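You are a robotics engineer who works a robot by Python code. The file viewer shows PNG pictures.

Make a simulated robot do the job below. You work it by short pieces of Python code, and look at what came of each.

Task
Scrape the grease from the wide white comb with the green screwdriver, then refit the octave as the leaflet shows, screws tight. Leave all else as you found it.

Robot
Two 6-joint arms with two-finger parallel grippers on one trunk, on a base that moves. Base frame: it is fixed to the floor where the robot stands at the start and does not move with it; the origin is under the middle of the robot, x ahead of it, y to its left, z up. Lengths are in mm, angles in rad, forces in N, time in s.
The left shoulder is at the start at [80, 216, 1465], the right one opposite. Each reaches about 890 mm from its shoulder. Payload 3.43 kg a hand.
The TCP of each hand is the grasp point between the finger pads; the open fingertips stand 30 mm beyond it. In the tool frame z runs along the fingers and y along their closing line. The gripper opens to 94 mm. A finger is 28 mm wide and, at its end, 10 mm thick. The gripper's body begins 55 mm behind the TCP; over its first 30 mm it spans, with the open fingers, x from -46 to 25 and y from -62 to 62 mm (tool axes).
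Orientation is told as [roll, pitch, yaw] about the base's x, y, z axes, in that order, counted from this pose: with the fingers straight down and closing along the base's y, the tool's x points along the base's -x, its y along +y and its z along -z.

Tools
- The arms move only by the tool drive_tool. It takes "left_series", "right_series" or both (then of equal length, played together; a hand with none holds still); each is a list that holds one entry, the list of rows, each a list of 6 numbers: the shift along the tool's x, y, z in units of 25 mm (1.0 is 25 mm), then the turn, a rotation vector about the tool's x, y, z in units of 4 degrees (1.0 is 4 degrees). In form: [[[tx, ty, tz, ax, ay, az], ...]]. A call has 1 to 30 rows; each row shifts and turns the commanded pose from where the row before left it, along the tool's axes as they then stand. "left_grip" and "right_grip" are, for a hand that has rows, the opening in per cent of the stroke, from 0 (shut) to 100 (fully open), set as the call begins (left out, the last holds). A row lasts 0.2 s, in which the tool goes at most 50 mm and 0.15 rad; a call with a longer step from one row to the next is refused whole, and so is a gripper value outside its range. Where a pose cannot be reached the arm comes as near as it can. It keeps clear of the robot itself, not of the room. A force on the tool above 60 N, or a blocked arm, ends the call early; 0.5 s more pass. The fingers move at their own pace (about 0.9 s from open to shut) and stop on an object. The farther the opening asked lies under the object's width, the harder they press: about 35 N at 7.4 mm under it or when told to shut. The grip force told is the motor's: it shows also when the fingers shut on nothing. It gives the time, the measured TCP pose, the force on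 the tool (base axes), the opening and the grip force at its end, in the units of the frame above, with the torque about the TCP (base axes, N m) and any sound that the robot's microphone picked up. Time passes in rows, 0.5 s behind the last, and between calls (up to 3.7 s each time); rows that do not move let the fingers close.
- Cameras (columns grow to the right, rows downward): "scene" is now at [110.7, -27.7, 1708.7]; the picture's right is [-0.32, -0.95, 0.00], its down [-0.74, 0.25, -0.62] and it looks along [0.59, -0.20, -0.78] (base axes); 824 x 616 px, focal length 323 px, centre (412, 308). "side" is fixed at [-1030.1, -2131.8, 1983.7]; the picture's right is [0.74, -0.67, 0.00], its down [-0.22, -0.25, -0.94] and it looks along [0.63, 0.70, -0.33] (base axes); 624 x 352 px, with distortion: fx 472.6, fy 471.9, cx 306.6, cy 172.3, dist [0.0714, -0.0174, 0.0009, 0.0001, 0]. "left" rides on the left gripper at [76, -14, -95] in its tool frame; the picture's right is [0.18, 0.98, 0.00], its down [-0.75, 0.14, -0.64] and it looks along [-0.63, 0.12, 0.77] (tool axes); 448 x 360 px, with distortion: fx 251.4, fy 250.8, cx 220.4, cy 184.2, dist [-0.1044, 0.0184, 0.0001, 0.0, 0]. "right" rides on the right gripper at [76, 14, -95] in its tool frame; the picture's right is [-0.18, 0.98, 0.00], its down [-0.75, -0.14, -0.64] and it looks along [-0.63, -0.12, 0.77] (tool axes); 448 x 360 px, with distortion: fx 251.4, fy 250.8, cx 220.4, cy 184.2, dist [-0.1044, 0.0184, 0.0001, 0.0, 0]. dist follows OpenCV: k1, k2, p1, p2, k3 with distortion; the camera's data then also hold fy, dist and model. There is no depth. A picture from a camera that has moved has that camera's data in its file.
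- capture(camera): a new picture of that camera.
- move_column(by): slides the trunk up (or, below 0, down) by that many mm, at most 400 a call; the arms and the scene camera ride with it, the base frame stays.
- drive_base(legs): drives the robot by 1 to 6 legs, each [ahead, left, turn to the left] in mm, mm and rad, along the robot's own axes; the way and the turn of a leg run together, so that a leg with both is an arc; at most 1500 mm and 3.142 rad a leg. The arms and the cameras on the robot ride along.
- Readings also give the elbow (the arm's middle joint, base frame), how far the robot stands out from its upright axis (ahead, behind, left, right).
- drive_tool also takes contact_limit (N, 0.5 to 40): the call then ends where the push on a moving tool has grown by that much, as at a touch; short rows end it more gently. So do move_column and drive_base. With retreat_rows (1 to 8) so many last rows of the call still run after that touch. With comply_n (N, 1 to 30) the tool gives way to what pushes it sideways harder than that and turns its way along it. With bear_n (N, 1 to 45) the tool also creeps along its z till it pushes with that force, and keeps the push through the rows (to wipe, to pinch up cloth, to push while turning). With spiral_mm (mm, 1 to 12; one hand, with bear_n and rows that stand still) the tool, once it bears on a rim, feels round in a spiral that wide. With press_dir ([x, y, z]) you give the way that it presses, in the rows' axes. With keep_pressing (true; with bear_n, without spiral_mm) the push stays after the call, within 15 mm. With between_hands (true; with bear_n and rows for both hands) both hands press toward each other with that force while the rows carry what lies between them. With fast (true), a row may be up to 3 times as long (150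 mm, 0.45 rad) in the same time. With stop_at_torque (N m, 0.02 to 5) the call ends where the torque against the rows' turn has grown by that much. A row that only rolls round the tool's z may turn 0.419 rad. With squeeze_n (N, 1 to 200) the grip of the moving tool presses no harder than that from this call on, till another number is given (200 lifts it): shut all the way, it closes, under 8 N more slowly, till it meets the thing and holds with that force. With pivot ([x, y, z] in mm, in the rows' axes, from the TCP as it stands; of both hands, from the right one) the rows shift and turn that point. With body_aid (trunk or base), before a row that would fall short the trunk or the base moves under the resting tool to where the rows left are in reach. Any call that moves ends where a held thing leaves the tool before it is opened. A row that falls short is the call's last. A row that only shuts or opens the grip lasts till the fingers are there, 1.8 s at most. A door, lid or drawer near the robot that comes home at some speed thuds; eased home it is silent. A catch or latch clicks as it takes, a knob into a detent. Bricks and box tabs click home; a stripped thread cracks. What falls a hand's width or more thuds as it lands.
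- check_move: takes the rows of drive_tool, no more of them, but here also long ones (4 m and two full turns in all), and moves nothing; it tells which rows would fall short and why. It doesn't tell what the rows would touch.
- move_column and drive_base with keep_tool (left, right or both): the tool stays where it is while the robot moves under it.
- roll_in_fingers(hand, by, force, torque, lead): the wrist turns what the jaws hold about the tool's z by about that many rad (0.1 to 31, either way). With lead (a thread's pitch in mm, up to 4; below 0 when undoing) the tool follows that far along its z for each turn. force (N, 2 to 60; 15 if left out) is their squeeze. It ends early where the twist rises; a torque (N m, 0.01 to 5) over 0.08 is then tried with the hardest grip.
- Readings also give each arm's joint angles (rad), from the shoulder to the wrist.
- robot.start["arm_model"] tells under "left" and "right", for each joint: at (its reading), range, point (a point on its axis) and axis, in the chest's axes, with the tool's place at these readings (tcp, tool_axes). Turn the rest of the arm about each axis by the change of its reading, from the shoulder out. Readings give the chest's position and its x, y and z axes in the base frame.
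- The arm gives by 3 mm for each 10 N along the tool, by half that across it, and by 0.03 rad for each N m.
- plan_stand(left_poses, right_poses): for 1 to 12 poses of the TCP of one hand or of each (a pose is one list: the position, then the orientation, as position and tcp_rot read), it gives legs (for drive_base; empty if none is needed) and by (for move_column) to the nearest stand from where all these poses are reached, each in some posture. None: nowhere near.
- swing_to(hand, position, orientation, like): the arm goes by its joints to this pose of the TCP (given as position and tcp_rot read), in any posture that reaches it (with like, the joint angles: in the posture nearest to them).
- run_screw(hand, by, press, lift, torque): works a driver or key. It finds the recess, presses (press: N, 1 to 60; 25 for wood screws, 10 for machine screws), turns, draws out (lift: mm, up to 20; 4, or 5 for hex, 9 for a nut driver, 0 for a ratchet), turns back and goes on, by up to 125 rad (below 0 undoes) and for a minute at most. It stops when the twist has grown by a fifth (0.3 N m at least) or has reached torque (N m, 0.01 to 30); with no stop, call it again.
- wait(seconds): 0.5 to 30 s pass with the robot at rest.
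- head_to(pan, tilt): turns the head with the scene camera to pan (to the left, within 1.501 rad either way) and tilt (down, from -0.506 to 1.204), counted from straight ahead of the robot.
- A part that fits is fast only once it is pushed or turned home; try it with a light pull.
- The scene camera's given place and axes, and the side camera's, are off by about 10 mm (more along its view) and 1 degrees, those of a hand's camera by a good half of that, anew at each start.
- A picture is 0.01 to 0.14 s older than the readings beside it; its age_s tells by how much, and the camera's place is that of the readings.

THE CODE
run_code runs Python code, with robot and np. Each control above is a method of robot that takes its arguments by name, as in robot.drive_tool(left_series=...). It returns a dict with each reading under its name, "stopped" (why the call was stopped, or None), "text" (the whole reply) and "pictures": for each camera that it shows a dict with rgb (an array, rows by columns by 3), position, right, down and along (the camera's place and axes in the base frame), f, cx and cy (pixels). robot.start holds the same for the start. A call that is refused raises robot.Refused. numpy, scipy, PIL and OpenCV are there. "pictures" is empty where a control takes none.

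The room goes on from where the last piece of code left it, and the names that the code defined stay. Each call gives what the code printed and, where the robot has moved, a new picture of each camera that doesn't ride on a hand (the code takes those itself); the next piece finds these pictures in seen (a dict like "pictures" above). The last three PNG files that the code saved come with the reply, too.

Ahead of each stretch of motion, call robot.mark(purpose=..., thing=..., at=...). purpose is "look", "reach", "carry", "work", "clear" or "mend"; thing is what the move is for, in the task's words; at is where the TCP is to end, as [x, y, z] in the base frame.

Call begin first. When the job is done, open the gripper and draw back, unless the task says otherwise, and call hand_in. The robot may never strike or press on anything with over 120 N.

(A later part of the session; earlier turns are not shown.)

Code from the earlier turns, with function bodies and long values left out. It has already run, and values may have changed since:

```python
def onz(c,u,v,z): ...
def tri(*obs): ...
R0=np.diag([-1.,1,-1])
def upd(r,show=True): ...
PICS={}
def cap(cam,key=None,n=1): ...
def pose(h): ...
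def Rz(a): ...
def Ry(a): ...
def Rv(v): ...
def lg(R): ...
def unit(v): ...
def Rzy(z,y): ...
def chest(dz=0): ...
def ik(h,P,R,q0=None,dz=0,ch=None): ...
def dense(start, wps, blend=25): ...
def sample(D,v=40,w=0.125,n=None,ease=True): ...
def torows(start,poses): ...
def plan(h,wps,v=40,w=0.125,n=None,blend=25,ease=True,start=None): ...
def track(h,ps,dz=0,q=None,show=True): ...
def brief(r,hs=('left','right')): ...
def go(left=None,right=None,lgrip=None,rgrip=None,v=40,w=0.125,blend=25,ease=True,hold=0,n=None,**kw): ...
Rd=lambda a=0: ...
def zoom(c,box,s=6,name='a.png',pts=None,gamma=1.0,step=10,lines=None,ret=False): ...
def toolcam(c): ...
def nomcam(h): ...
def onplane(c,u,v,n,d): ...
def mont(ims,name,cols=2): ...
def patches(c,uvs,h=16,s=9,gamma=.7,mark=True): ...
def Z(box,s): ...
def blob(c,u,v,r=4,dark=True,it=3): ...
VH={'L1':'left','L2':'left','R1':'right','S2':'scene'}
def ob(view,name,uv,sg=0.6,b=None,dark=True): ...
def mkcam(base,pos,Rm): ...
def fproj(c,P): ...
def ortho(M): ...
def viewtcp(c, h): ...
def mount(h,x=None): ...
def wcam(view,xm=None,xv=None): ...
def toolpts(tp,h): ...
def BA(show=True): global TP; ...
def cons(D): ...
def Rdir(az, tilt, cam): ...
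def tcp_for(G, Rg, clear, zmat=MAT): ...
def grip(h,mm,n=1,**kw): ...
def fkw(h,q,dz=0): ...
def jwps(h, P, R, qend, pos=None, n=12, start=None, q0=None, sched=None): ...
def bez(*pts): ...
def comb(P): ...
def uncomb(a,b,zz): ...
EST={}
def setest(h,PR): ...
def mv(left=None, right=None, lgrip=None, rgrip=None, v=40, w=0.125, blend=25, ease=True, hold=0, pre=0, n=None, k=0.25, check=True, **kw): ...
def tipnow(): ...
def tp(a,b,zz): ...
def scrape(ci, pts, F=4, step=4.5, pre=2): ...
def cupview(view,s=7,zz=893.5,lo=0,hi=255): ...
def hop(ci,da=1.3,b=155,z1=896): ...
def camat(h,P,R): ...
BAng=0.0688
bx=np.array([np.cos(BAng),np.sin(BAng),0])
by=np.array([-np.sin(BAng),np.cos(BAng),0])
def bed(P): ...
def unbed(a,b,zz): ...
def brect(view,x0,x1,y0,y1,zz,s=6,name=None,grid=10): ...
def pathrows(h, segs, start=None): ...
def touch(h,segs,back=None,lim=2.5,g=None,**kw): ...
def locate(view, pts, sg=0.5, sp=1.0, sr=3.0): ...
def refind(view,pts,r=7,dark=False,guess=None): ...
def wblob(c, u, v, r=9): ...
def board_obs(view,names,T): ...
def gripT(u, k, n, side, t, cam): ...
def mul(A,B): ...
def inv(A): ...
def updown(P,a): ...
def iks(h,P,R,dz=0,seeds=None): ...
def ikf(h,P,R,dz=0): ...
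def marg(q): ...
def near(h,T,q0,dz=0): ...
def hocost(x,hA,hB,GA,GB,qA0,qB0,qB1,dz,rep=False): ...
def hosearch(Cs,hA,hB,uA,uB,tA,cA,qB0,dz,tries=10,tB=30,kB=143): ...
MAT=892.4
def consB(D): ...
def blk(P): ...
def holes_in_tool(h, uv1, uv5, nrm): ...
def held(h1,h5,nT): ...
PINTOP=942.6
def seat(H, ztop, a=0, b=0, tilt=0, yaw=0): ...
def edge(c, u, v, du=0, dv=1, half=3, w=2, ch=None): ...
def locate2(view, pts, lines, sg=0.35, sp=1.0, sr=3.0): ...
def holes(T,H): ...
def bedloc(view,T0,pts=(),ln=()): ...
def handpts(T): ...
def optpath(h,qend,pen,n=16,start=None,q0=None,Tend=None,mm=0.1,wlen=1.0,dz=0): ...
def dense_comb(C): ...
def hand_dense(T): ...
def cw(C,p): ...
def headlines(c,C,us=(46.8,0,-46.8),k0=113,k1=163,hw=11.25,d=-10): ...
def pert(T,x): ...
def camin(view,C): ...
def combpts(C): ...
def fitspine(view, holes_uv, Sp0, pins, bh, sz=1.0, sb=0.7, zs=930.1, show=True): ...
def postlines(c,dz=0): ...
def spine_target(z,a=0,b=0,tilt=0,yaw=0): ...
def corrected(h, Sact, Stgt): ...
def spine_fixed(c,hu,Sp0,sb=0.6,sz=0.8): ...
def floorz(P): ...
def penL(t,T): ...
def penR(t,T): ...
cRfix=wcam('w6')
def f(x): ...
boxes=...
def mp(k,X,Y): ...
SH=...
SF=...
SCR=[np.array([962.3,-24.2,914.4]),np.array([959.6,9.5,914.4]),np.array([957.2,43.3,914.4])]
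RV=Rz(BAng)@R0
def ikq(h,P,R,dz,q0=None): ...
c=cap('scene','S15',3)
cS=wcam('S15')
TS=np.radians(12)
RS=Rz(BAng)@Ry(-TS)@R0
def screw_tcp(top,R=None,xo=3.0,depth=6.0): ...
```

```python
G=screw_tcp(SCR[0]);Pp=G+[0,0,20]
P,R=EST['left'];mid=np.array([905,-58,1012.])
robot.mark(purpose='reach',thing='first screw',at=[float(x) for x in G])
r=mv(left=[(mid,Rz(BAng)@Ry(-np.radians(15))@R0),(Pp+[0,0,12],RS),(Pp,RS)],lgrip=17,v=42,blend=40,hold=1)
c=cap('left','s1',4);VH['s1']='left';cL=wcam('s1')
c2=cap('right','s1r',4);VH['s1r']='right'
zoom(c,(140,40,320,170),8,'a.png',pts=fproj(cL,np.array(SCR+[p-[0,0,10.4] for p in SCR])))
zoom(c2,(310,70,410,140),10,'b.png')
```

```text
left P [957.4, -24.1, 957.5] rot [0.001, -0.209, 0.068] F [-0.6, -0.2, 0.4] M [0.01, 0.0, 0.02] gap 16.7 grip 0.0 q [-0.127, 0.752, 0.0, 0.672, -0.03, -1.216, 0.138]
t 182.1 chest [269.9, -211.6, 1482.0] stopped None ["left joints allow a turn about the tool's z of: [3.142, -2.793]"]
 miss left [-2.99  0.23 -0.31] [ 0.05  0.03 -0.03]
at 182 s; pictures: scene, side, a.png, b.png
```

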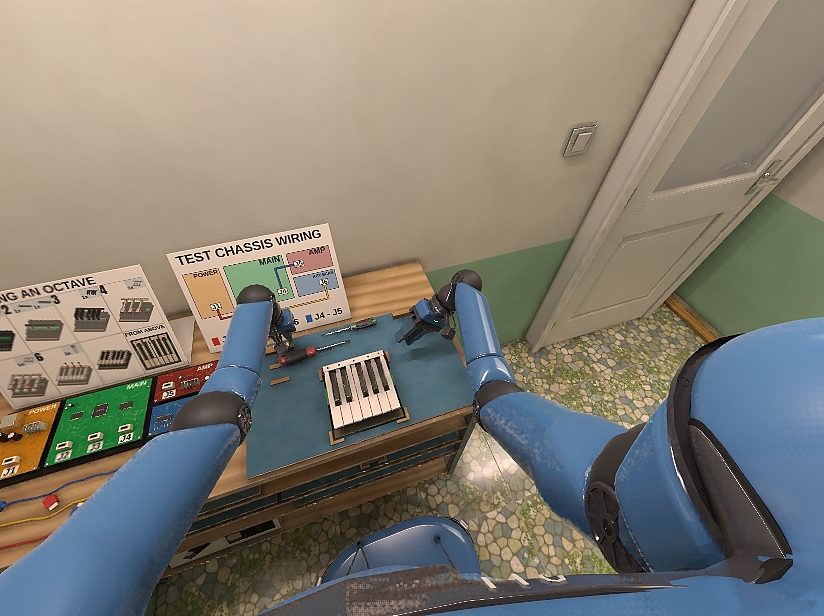

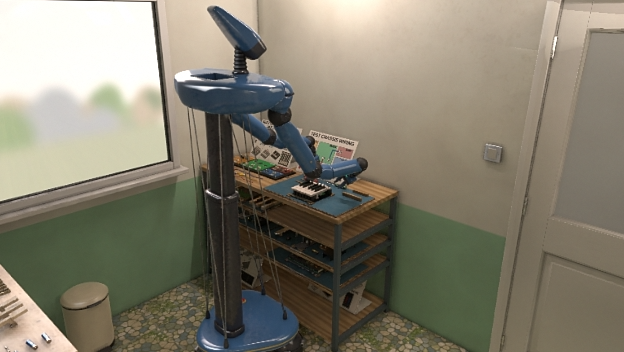

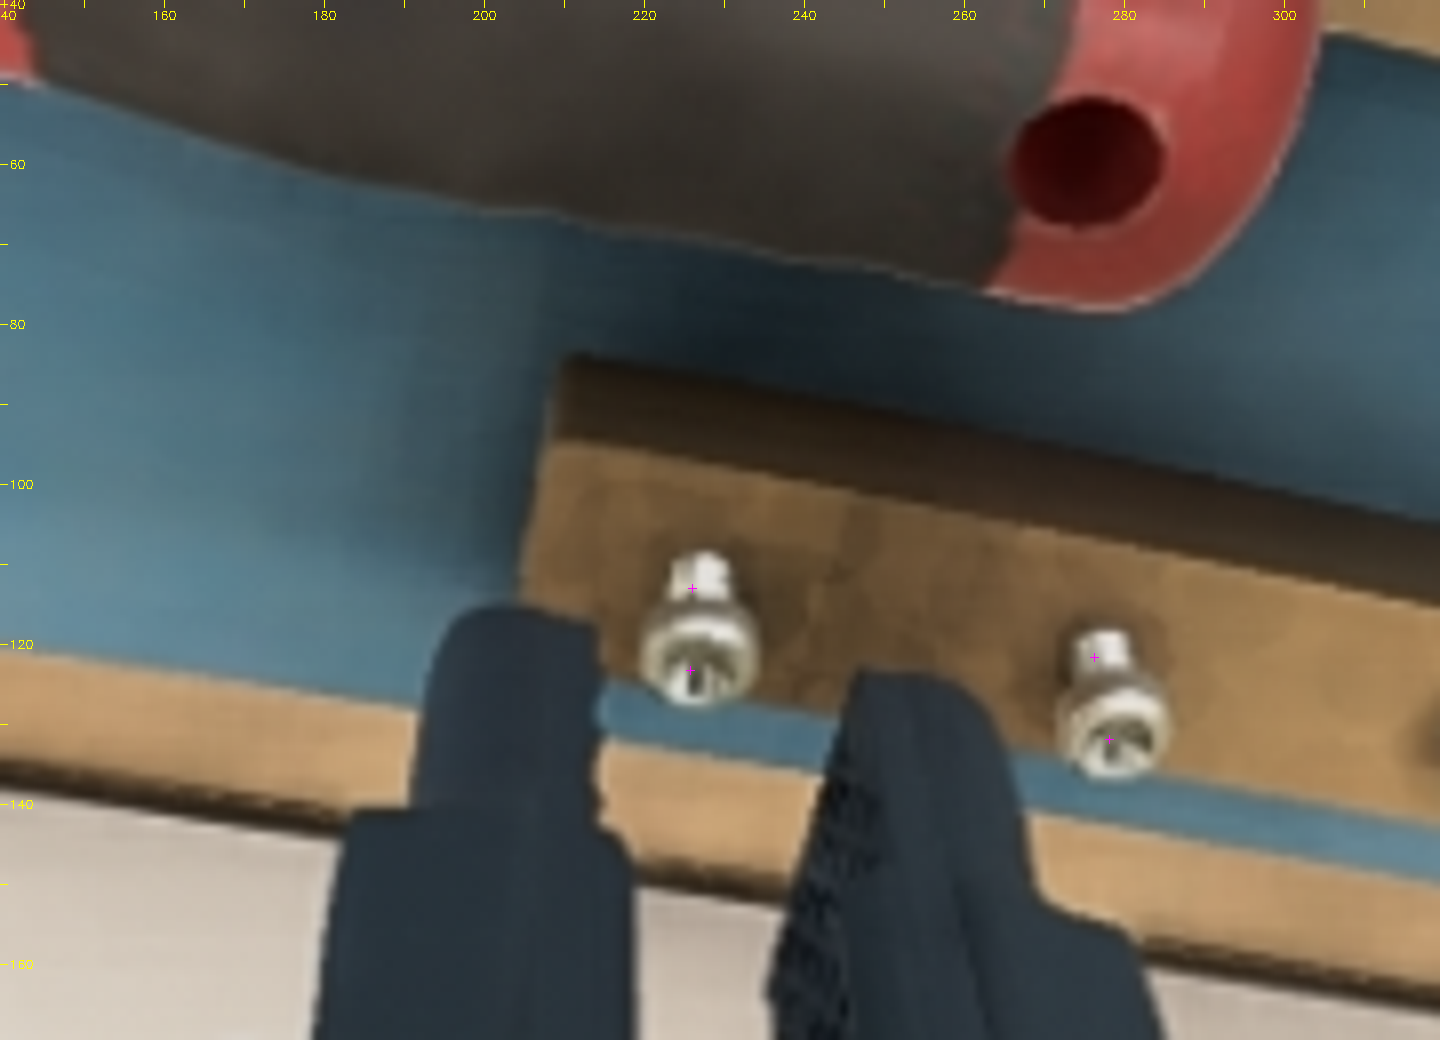

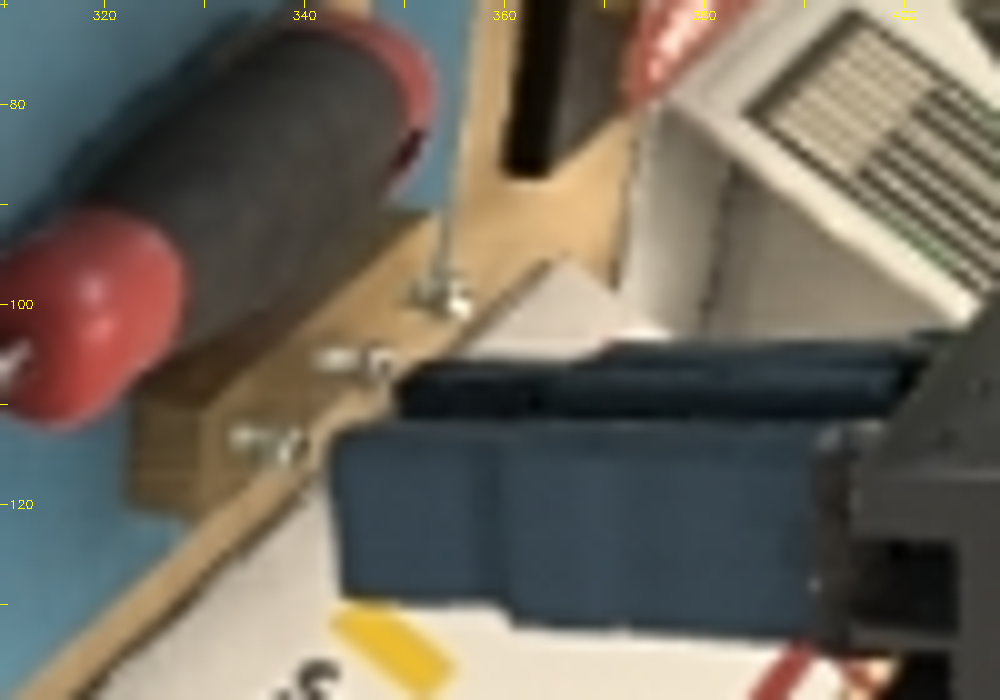

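```python
z8=Z((140,40),8)
for (X,Y),k_ in(((698,674),0),((1113,742),1)):
    obs=[(cL,*z8(X,Y)),[mp('wa',1062,917),mp('wa',1175,818)][k_]]+([mp('L17',502,1003)] if k_==0 else [mp('R30',1375,367)])
    print(tri(*obs),onz(cL,*z8(X,Y),914.4))
print('head width',np.linalg.norm(onz(cL,*z8(641,650),912)-onz(cL,*z8(758,668),912)),'shank',np.linalg.norm(onz(cL,*z8(670,580),905)-onz(cL,*z8(731,590),905)))
print('foot front',onz(cL,*z8(702,551),904),'block front top/bottom',onz(cL,*z8(900,505),904),onz(cL,*z8(900,407),MAT),'back',onz(cL,*z8(780,707),904))
print('head rims',[onz(cL,*z8(*p),z_) for p,z_ in(((703,598),910.8),((694,710),914))])
print(cL['T'][0],EST['left'][0])
```

```text
(array([962.09, -24.36, 914.87]), [0.8, 0.8, 0.8]) [962.54 -23.49 914.4 ]
(array([959.97,   9.87, 914.44]), [0.2, 0.2, 0.4]) [959.77   9.91 914.4 ]
head width 9.270351808612299 shank 4.937718080548935
foot front [958.66 -24.38 904.  ] block front top/bottom [950.34 -10.87 904.  ] [948.77 -10.76 892.4 ] back [971.97 -13.75 904.  ]
head rims [array([958.15, -24.37, 910.8 ]), array([966.35, -22.74, 914.  ])]
[957.6  -24.35 957.97] [959.65 -24.27 957.74]
at 182 s; pictures: none, as the robot has not moved
```

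```python
SCR[0]=np.array([962.2,-23.7,914.4]);SCR[1]=np.array([959.7,9.9,914.4]);SCR[2]=np.array([957.3,43.5,914.4])
setest('left',(0.5*(cL['T'][0]+pose('left')[0])+[0.2,0,0],EST['left'][1]))
G=screw_tcp(SCR[0],xo=4,depth=6.3)
r=mv(left=[(G,RS)],v=8,n=4,hold=1)
c=cap('left','s2',3);VH['s2']='left'
r=grip('left',0,n=1)
c2=cap('left','s3',3);VH['s3']='left';c3=cap('right','s3r',3);VH['s3r']='right'
mont([zoom(c,(180,90,290,190),7,ret=True),zoom(c2,(180,90,290,190),7,ret=True,gamma=0.8),zoom(c3,(305,85,360,135),14,ret=True)],'a.png')
```

```text
left P [964.1, -23.3, 939.0] rot [0.001, -0.211, 0.068] F [0.3, -0.2, -0.4] M [-0.01, -0.03, 0.0] gap 16.7 grip 0.0 q [-0.124, 0.85, 0.0, 0.415, -0.031, -1.056, 0.141]
t 183.3 chest [269.9, -211.6, 1482.0] stopped None ["left joints allow a turn about the tool's z of: [3.142, -2.793]"]
 miss left [2.77 0.46 1.27] [ 0.06 -0.09 -0.03]
left P [963.1, -23.9, 937.6] rot [0.001, -0.209, 0.068] F [-0.1, -0.2, -0.7] M [0.03, -0.01, -0.01] gap 8.0 grip 35.0 q [-0.126, 0.84, 0.0, 0.435, -0.031, -1.065, 0.141]
t 184.1 chest [270.1, -211.6, 1482.0] stopped None ['left_mean force: [-0.22, -0.08, 0.05]', 'right_mean force: [-0.12, -0.07, 0.02]', "left joints allow a turn about the tool's z of: [3.142, -2.793]"]
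at 184 s; pictures: scene, side, a.png
```

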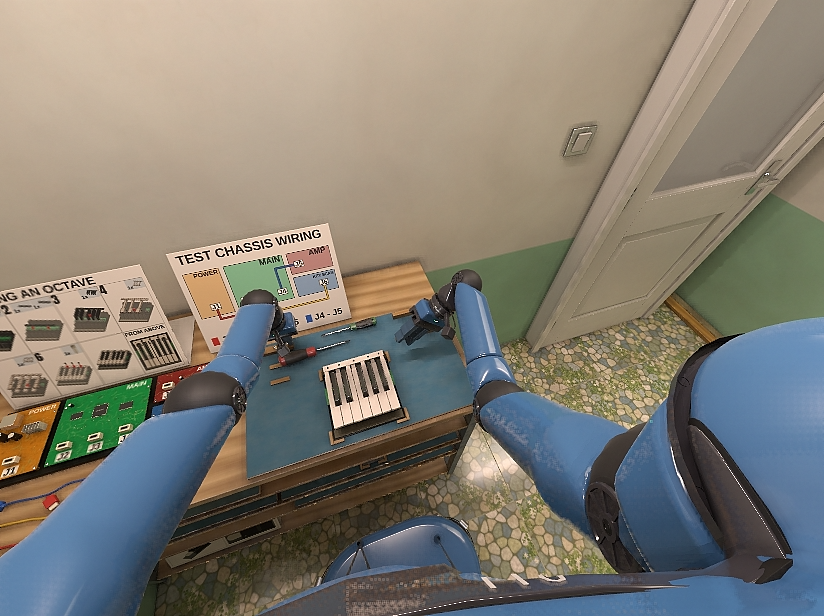

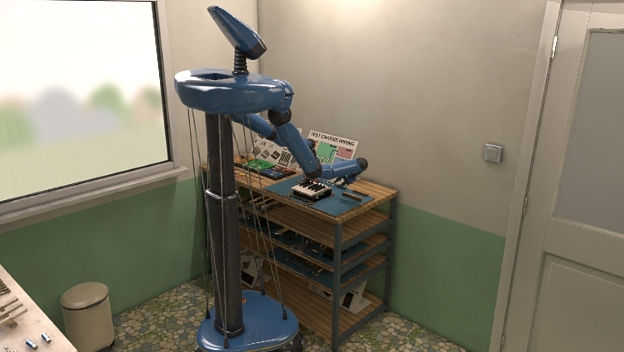

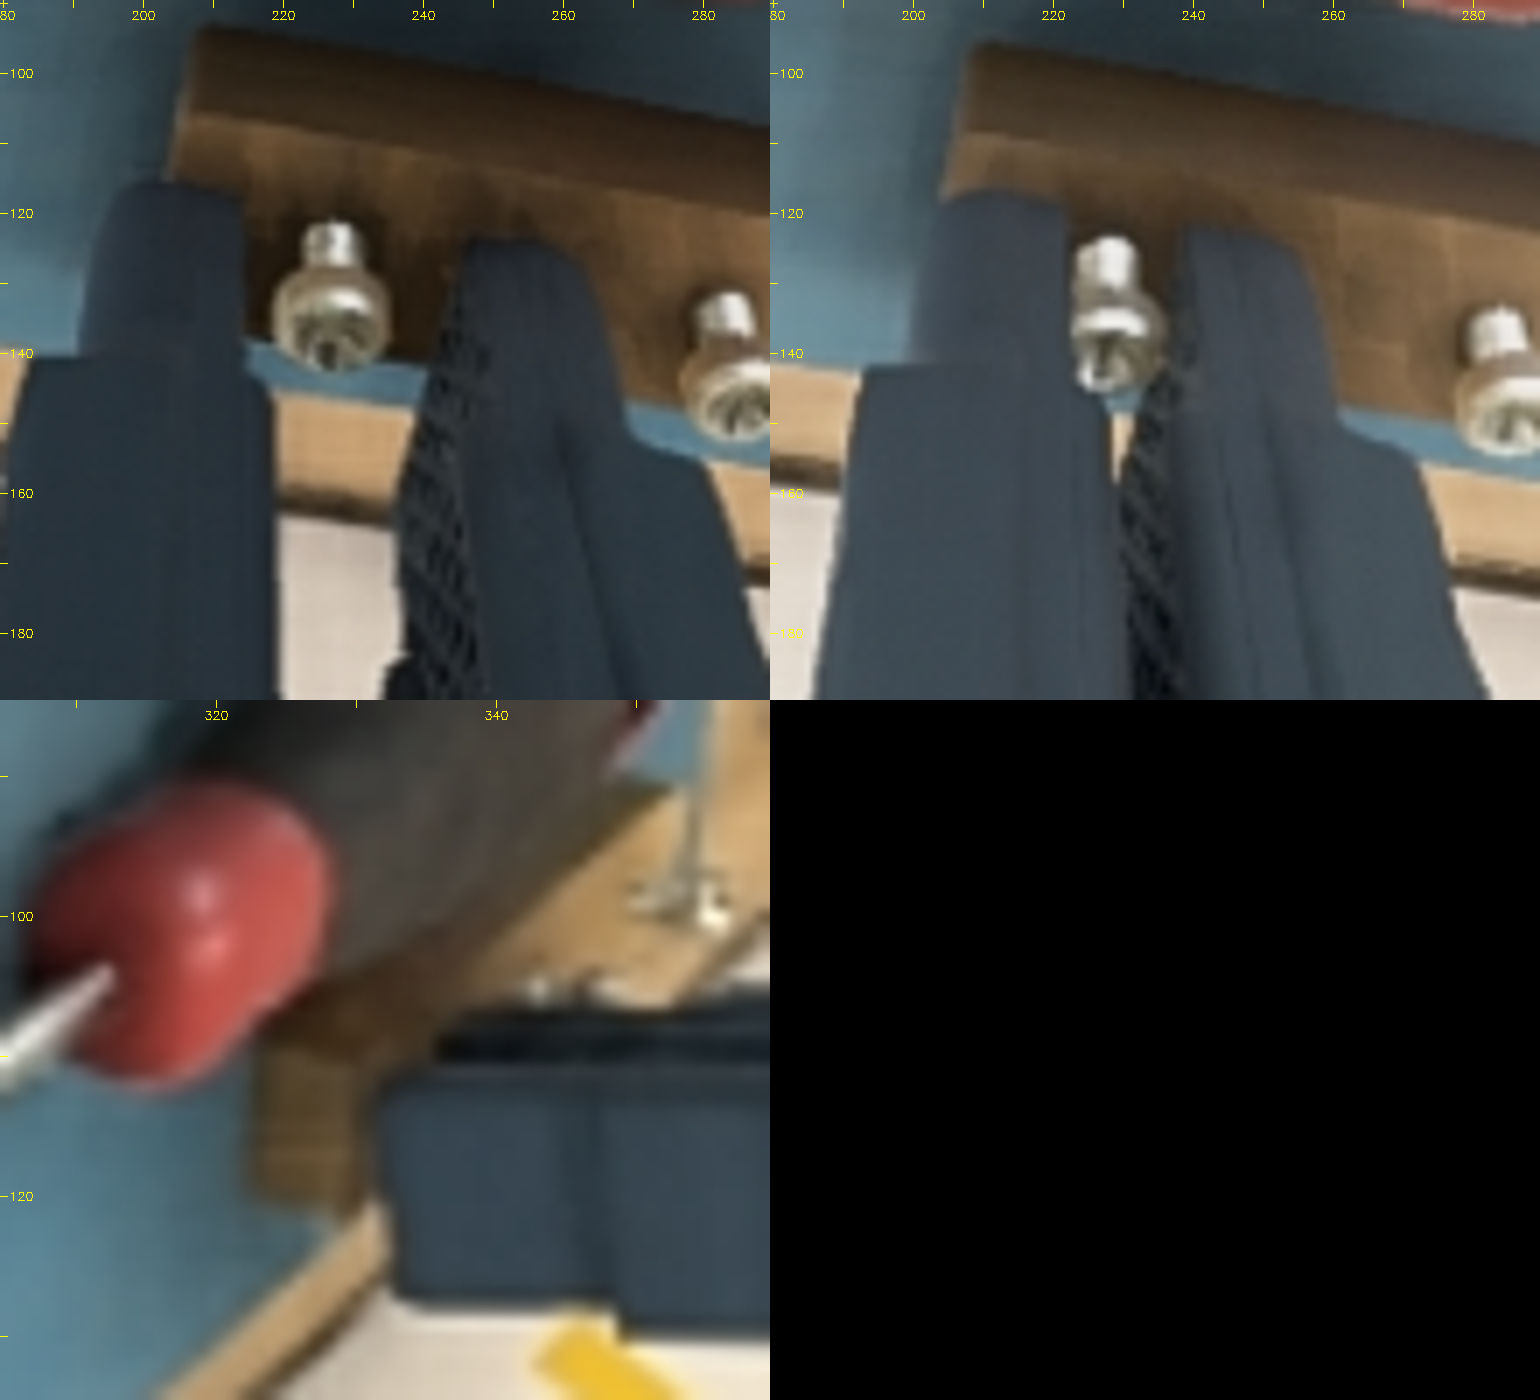

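```python
c3=wcam('s3');setest('left',(0.5*(c3['T'][0]+pose('left')[0]),EST['left'][1]))
Ht=RS.T@(SCR[0]-EST['left'][0]);print('head top in tool',Ht, onplane(mount('left'),227.0,139.3,[0,1,0],0))
SPT=938.2
P,R=EST['left'];Hv=unbed(0,-40,SPT+29)-RS@Ht
robot.mark(purpose='carry',thing='first screw',at=[float(x) for x in Hv])
r=mv(left=[(P+[0,0,6],R),(P+[0,0,24],R)],v=10,n=3,ease=False,k=0.0) if False else None
rows1,ps1=plan('left',[(P+[0,0,18],R)],n=2,ease=False,start=EST['left'])
rows2,ps2=plan('left',[(P+[-4,-6,45],R),(P+[-45,-70,72],R),(Hv+[8,14,16],RS),(Hv,RS)],v=40,blend=30,start=ps1[-1])
track('left',ps1+ps2);print(np.round([p for p,_ in ps1+ps2]))
r=robot.drive_tool(left_series=[rows1+rows2+[[0.]*6]*1]);upd(r,False);brief(r,['left'])
d=pose('left')[0]-Hv;print('miss',d);setest('left',(Hv+0.3*d,RS))
c=cap('left','s4',4);VH['s4']='left';cL=wcam('s4');c2=cap('right','s4r',4);VH['s4r']='right'
HOL=[unbed(0,b,SPT) for b in(40,0,-40)]
zoom(c,(150,50,350,170),8,'a.png',pts=fproj(cL,HOL+[unbed(0,-70,PINTOP)]))
zoom(c2,(235,40,345,115),14,'b.png',gamma=1.3)
```

```text
head top in tool [ 5.62  0.36 23.02] [ 4.23  0.   24.52]
left rows 11 ik err 0.0 margin 0.44 dq 0.19 q [-0.57  0.52  0.    1.18 -0.11 -1.52  0.57]
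[[ 963.  -24.  947.]
 [ 963.  -24.  956.]
 [ 960.  -29.  975.]
 [ 944.  -54.  993.]
 [ 925.  -83. 1005.]
 [ 908. -115. 1009.]
 [ 893. -147. 1009.]
 [ 877. -180. 1008.]
 [ 862. -213. 1007.]
 [ 850. -237. 1000.]
 [ 846. -245.  991.]]
left P [846.1, -243.3, 990.3] rot [0.0, -0.209, 0.068] F [-0.2, -0.2, -0.5] M [0.02, 0.01, 0.01] gap 8.0 grip 35.5 q [-0.564, 0.536, 0.0, 1.159, -0.113, -1.517, 0.564]
t 186.9 chest [270.2, -211.5, 1482.0] stopped None ["left joints allow a turn about the tool's z of: [3.491, -2.443]"]
miss [ 0.58  1.77 -0.59]
at 187 s; pictures: scene, side, a.png, b.png
```

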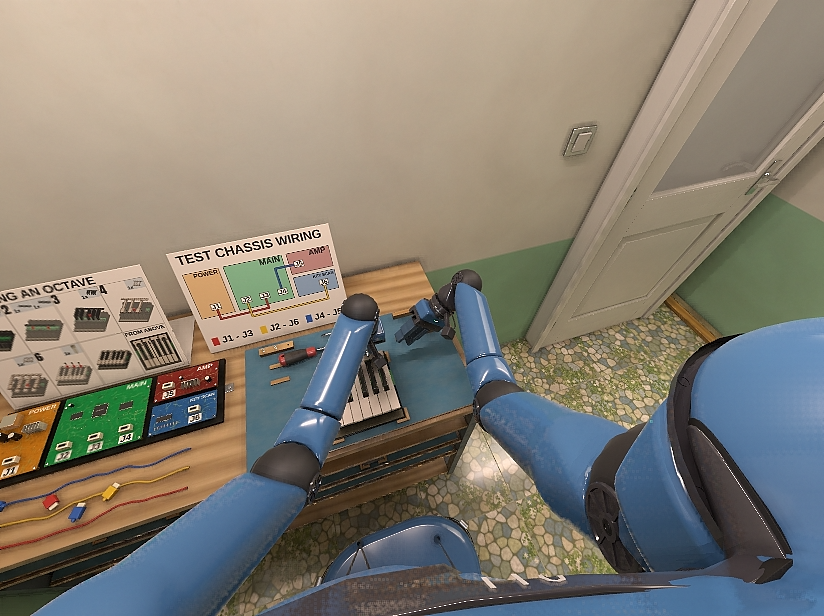

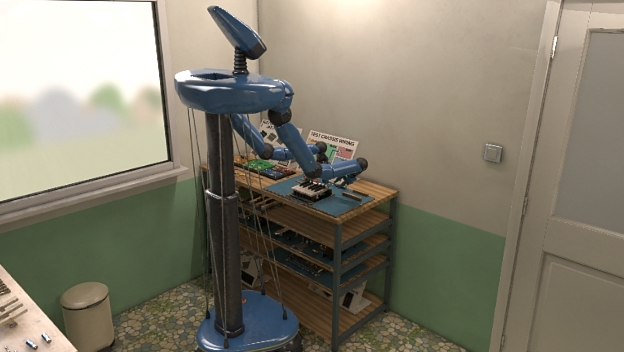

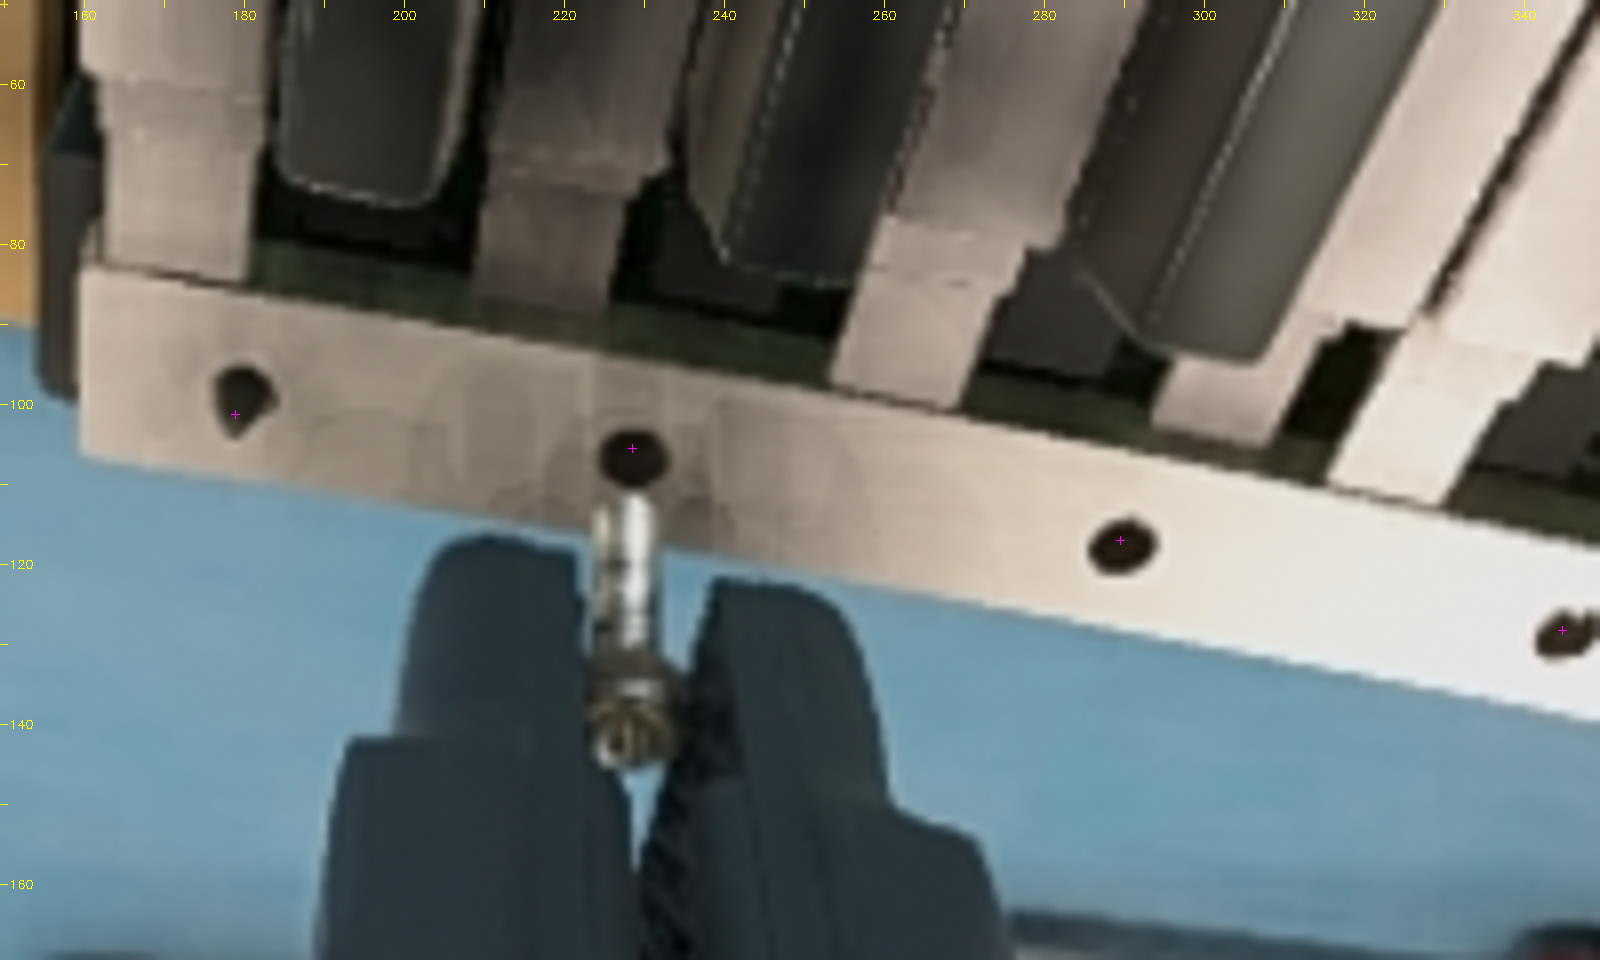

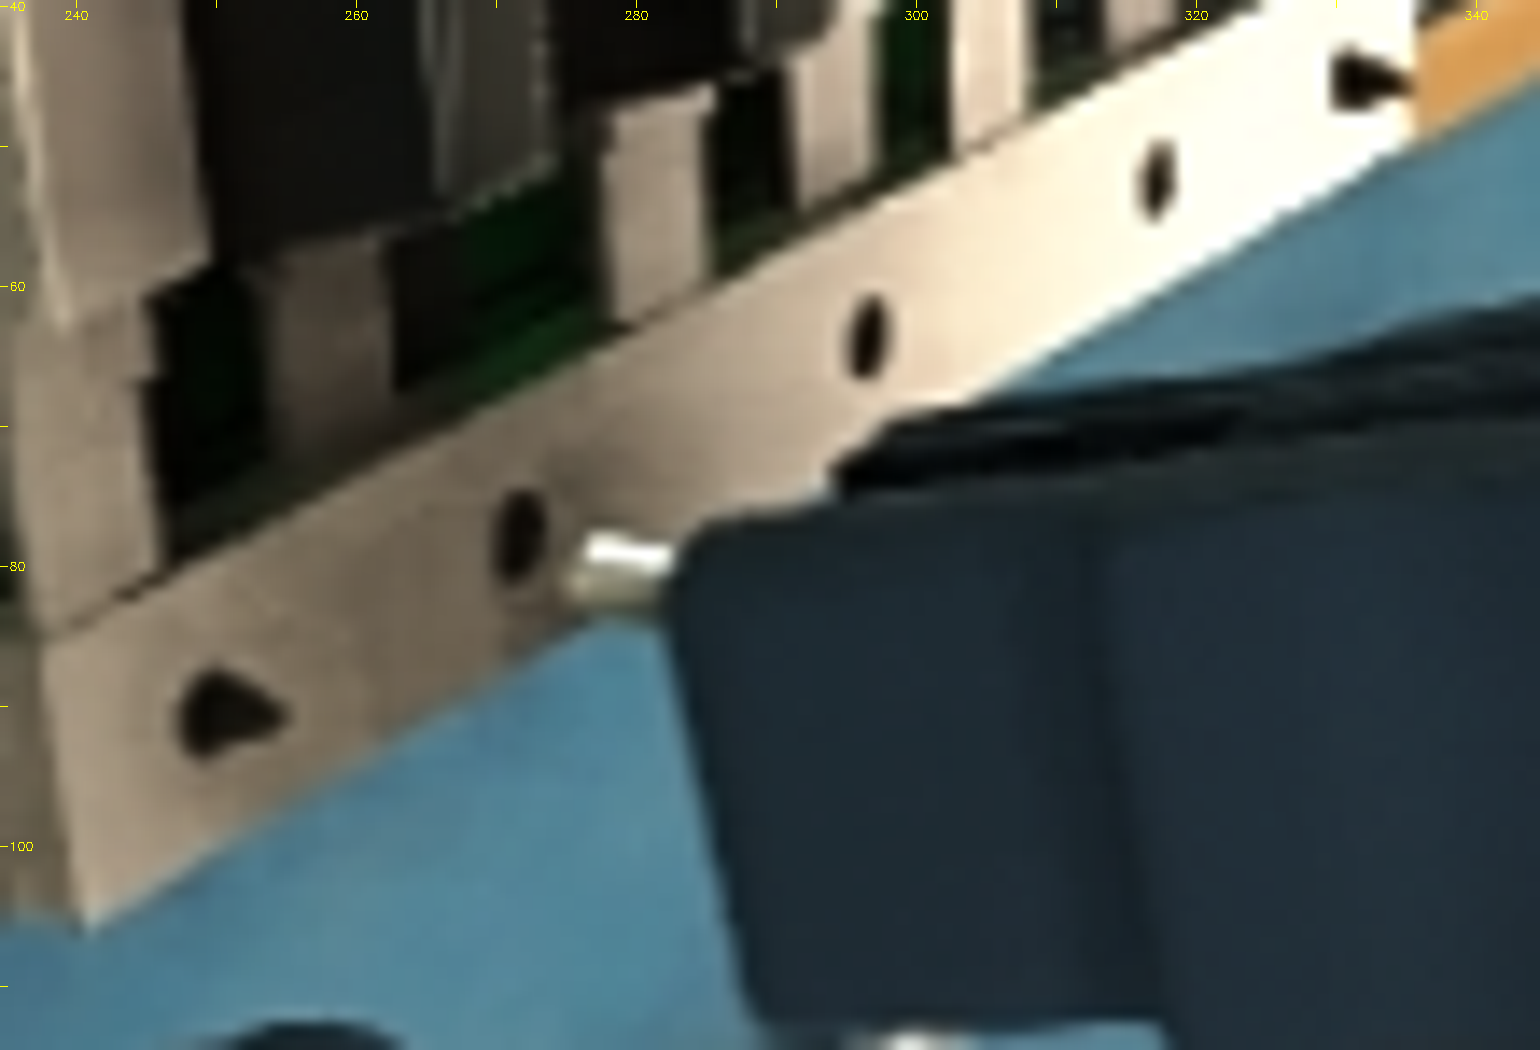

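```python
def rel_tip(hole,obs):
    # obs: (cam, hole px, tip px); each camera is re-aimed so that it sees the hole where it is
    L=[]
    for c,hp,tp in obs:
        d=fproj(c,hole)[0]-np.array(hp);L.append((c,*(np.array(tp)+d)))
    P,res=tri(*L);return bed(P)-bed(hole),res
z8=Z((150,50),8);z14=Z((235,40),14)
hl_=blob(PICS['s4'],*z8(633,459),5);hr_=z14(520,537);print(hl_,z8(633,459))
tl=np.array(z8(626,494))+[-0.2,3.2];tr=z14(595,575)
off,res=rel_tip(HOL[2],[(cL,hl_,tl),(cRfix,hr_,tr)]);print(off,res)
# head top from the in-hand picture
d=fproj(cL,HOL[2])[0]-np.array(hl_)
top=onplane(cL,*(np.array(z8(627,738))+d),by,by@(HOL[2]+by*off[1]));print('head top',bed(top)-bed(HOL[2]))
print('by reading',bed(cw(cL['T'],Ht)[0])-bed(HOL[2]))
```

```text
(228.66999381098506, 106.92618384388021) (228.6875, 106.9375)
[ 1.68 -0.25  5.59] [0.0, 0.0]
head top [-0.68 -0.25 32.76]
by reading [ 1.59  0.45 28.65]
at 187 s; pictures: none, as the robot has not moved
```

```python
P,R=EST['left'];Pn=P-bx*off[0]-by*off[1]+[0,0,-(off[2]-1.8)]
r=mv(left=[(Pn,R)],n=2,hold=1,k=0)
c=cap('left','s5',4);VH['s5']='left';cL=wcam('s5');c2=cap('right','s5r',4);VH['s5r']='right'
mont([zoom(c,(205,95,255,150),15,ret=True,step=5),zoom(c2,(255,60,295,104),18.75,ret=True,step=5,gamma=0.9)],'a.png')
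```

```text
left P [846.2, -244.0, 987.0] rot [0.001, -0.209, 0.068] F [-0.1, 0.1, -0.2] M [0.0, 0.02, -0.01] gap 8.0 grip 35.1 q [-0.564, 0.529, 0.0, 1.159, -0.113, -1.51, 0.565]
t 187.6 chest [270.1, -211.6, 1482.0] stopped None ["left joints allow a turn about the tool's z of: [3.491, -2.443]"]
 miss left [2.2  0.41 0.08] [ 0.05  0.03 -0.03]
at 188 s; pictures: scene, side, a.png
```

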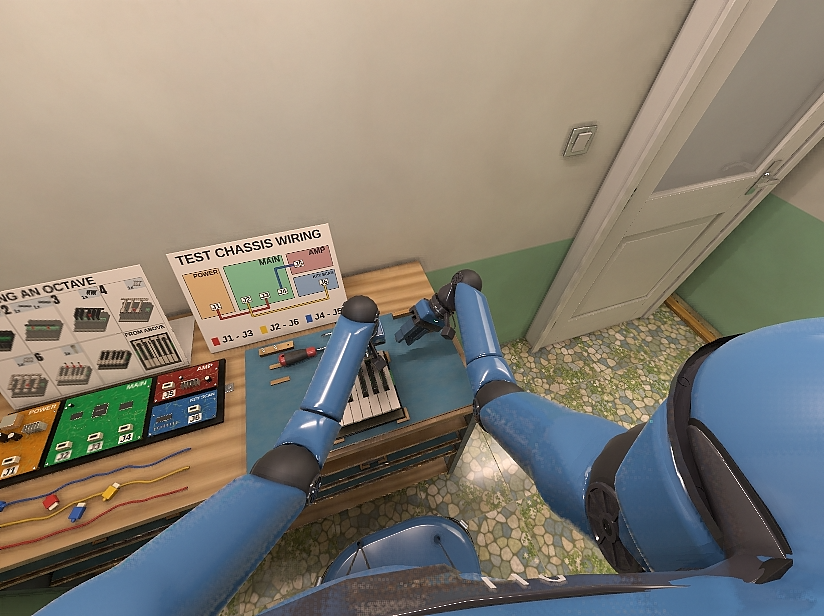

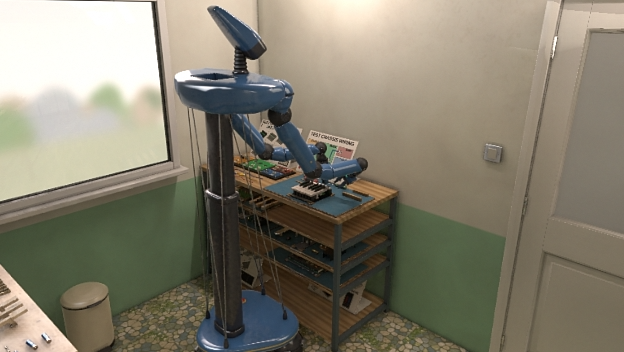

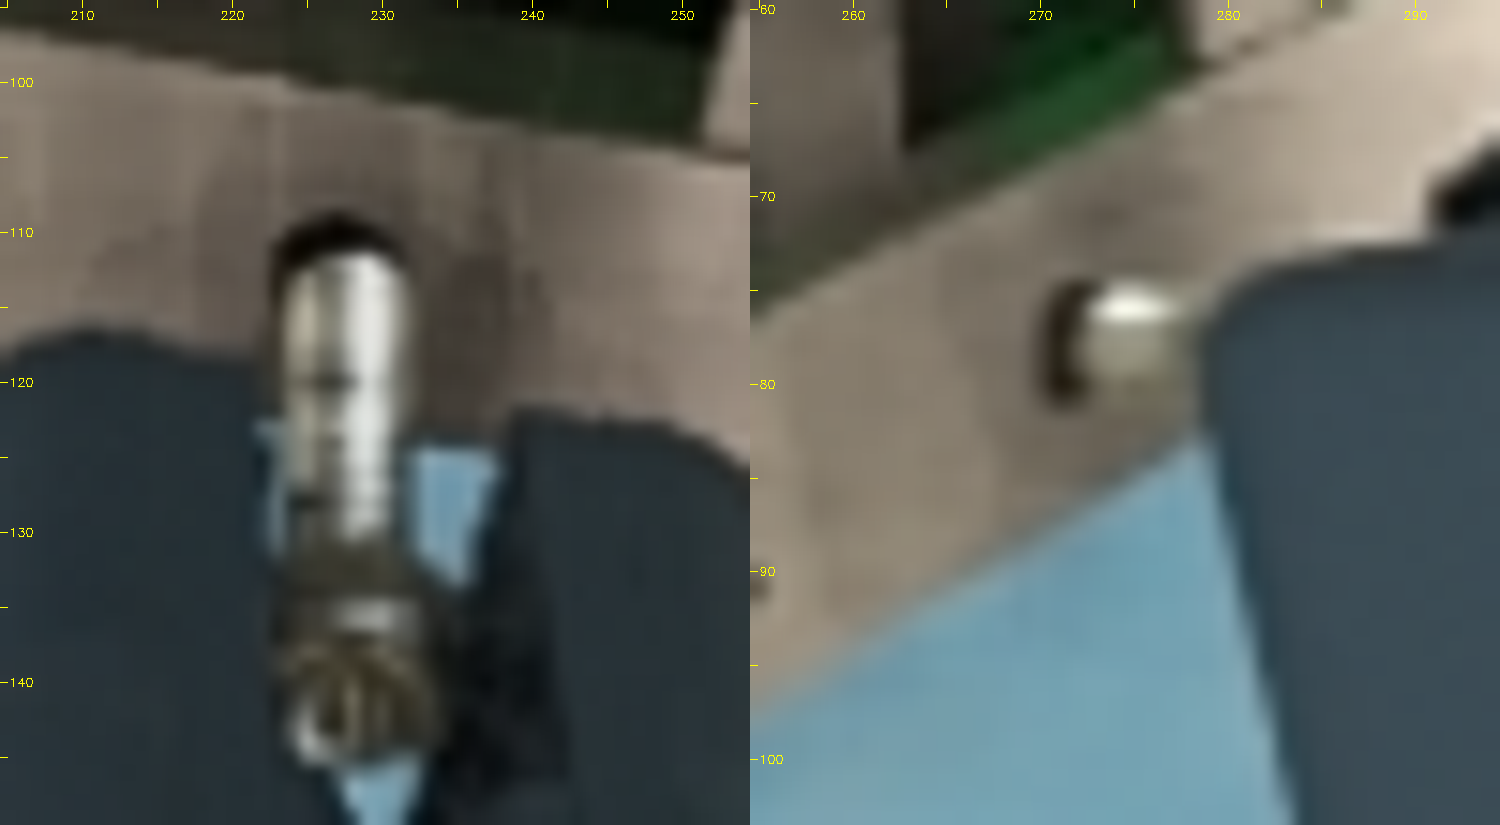

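```python
off,res=rel_tip(HOL[2],[(cL,(227.0,112.3),(227.6,114.6)),(cRfix,hr_,(273.3,77.9))]);print(off,res)
P,R=EST['left'];Pn=P-bx*off[0]-by*off[1]
r=touch('left',[(Pn+[0,0,-0.8],R,0.8),(Pn+[0,0,-off[2]-12],R,1.6)],lim=3.0)
c=cap('left','s6',4);VH['s6']='left';cL=wcam('s6');c2=cap('right','s6r',4);VH['s6r']='right'
mont([zoom(c,(205,100,255,155),15,ret=True,step=5),zoom(c2,(255,60,295,104),18.75,ret=True,step=5,gamma=0.9)],'a.png')
```

```text
[0.2  0.45 1.53] [0.2, 0.2]
left P [844.3, -244.8, 973.2] rot [0.001, -0.211, 0.068] F [-0.1, 0.0, -0.1] M [0.03, -0.04, 0.03] gap 8.0 grip 35.1 q [-0.565, 0.529, 0.0, 1.115, -0.115, -1.468, 0.572]
t 190.1 chest [270.1, -211.7, 1482.0] stopped None ["left joints allow a turn about the tool's z of: [3.491, -2.443]"]
 miss [ 0.47  0.07 -0.19] [ 0.06 -0.09 -0.03]
at 190 s; pictures: scene, side, a.png
```

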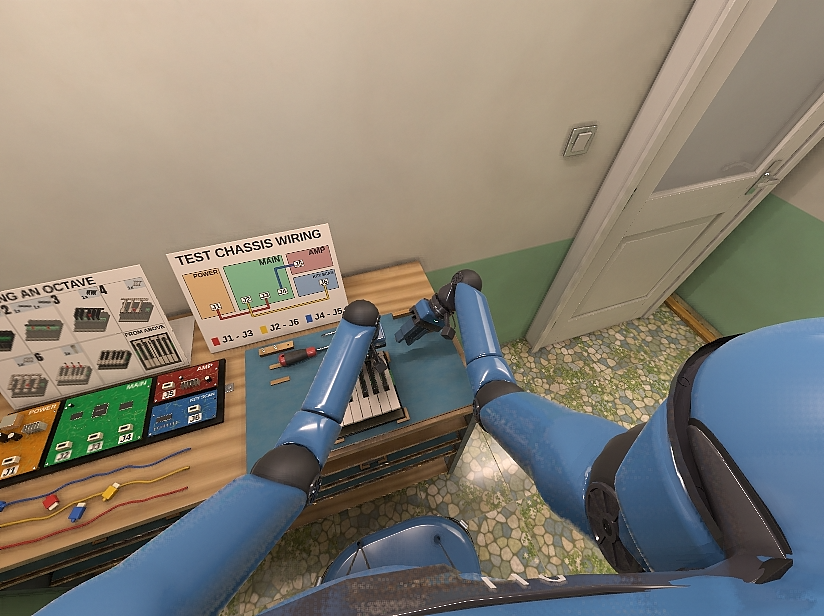

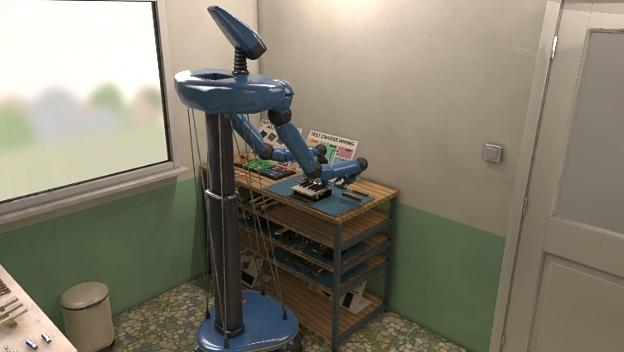

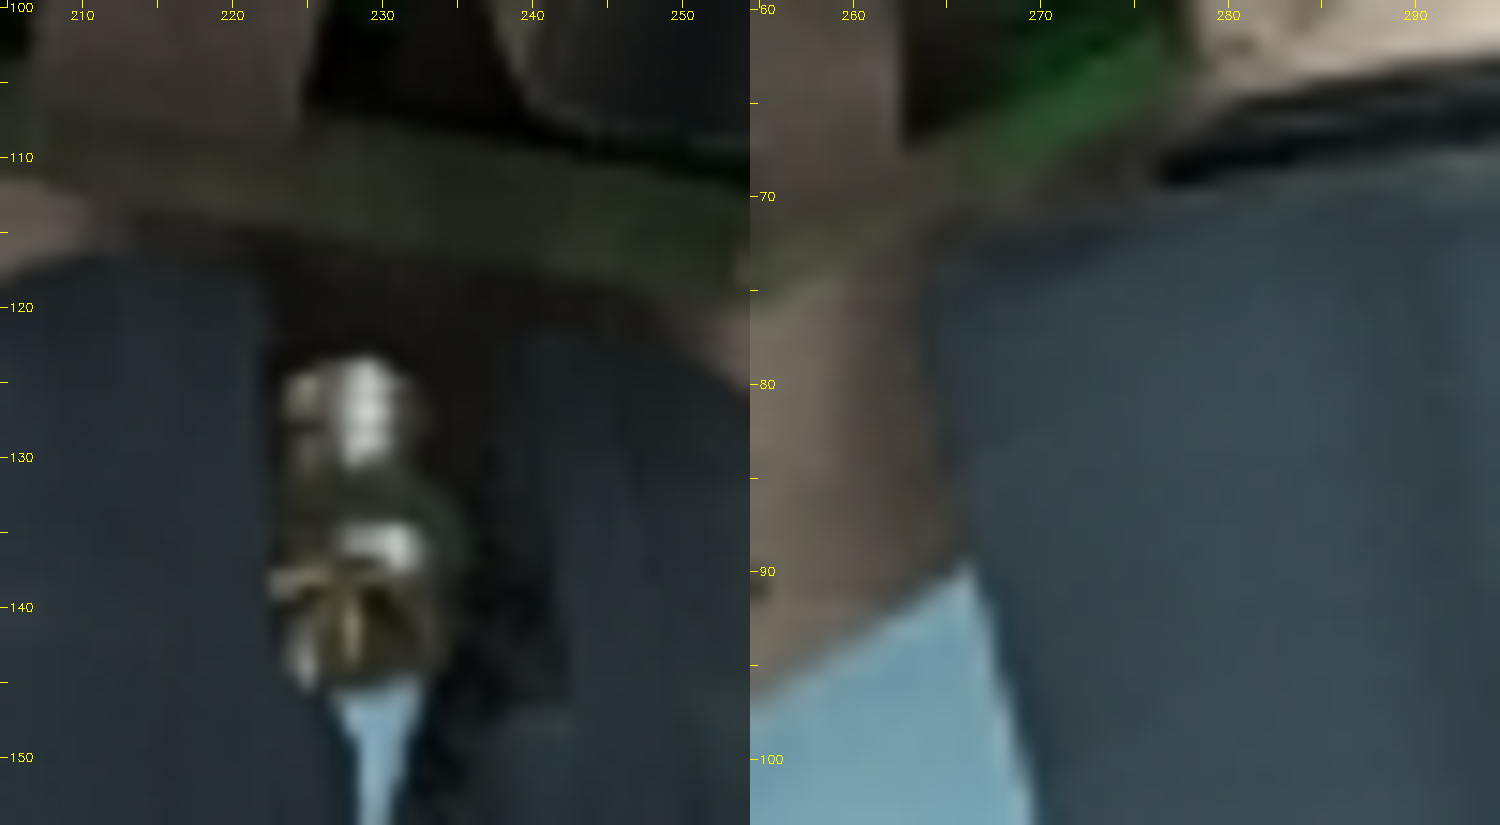

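```python
P,R=EST['left'];G=screw_tcp(SCR[1],xo=4.5,depth=6.3);Pp=G+[0,0,16]
robot.mark(purpose='clear',thing='first screw',at=[float(x) for x in P+[0,0,22]])
r=mv(left=[(P+[0,0,22],R)],lgrip=17,pre=2,n=2,ease=False,k=0.1)
c=cap('left','s7',3);VH['s7']='left';c2=cap('right','s7r',3);VH['s7r']='right'
mont([zoom(c,(200,85,260,145),13,ret=True,step=5),zoom(c2,(255,60,300,104),17.73,ret=True,step=5,gamma=0.9)[:780]],'a.png')
```

```text
left P [844.9, -245.2, 995.4] rot [0.0, -0.211, 0.068] F [-0.2, 0.5, 0.1] M [0.04, -0.01, -0.01] gap 16.9 grip 0.1 q [-0.565, 0.527, 0.0, 1.185, -0.113, -1.534, 0.564]
t 191.8 chest [269.9, -211.7, 1482.0] stopped None ["left joints allow a turn about the tool's z of: [3.491, -2.443]"]
 miss left [ 0.95 -0.35  0.06] [ 0.01 -0.09 -0.05]
at 192 s; pictures: scene, side, a.png
```

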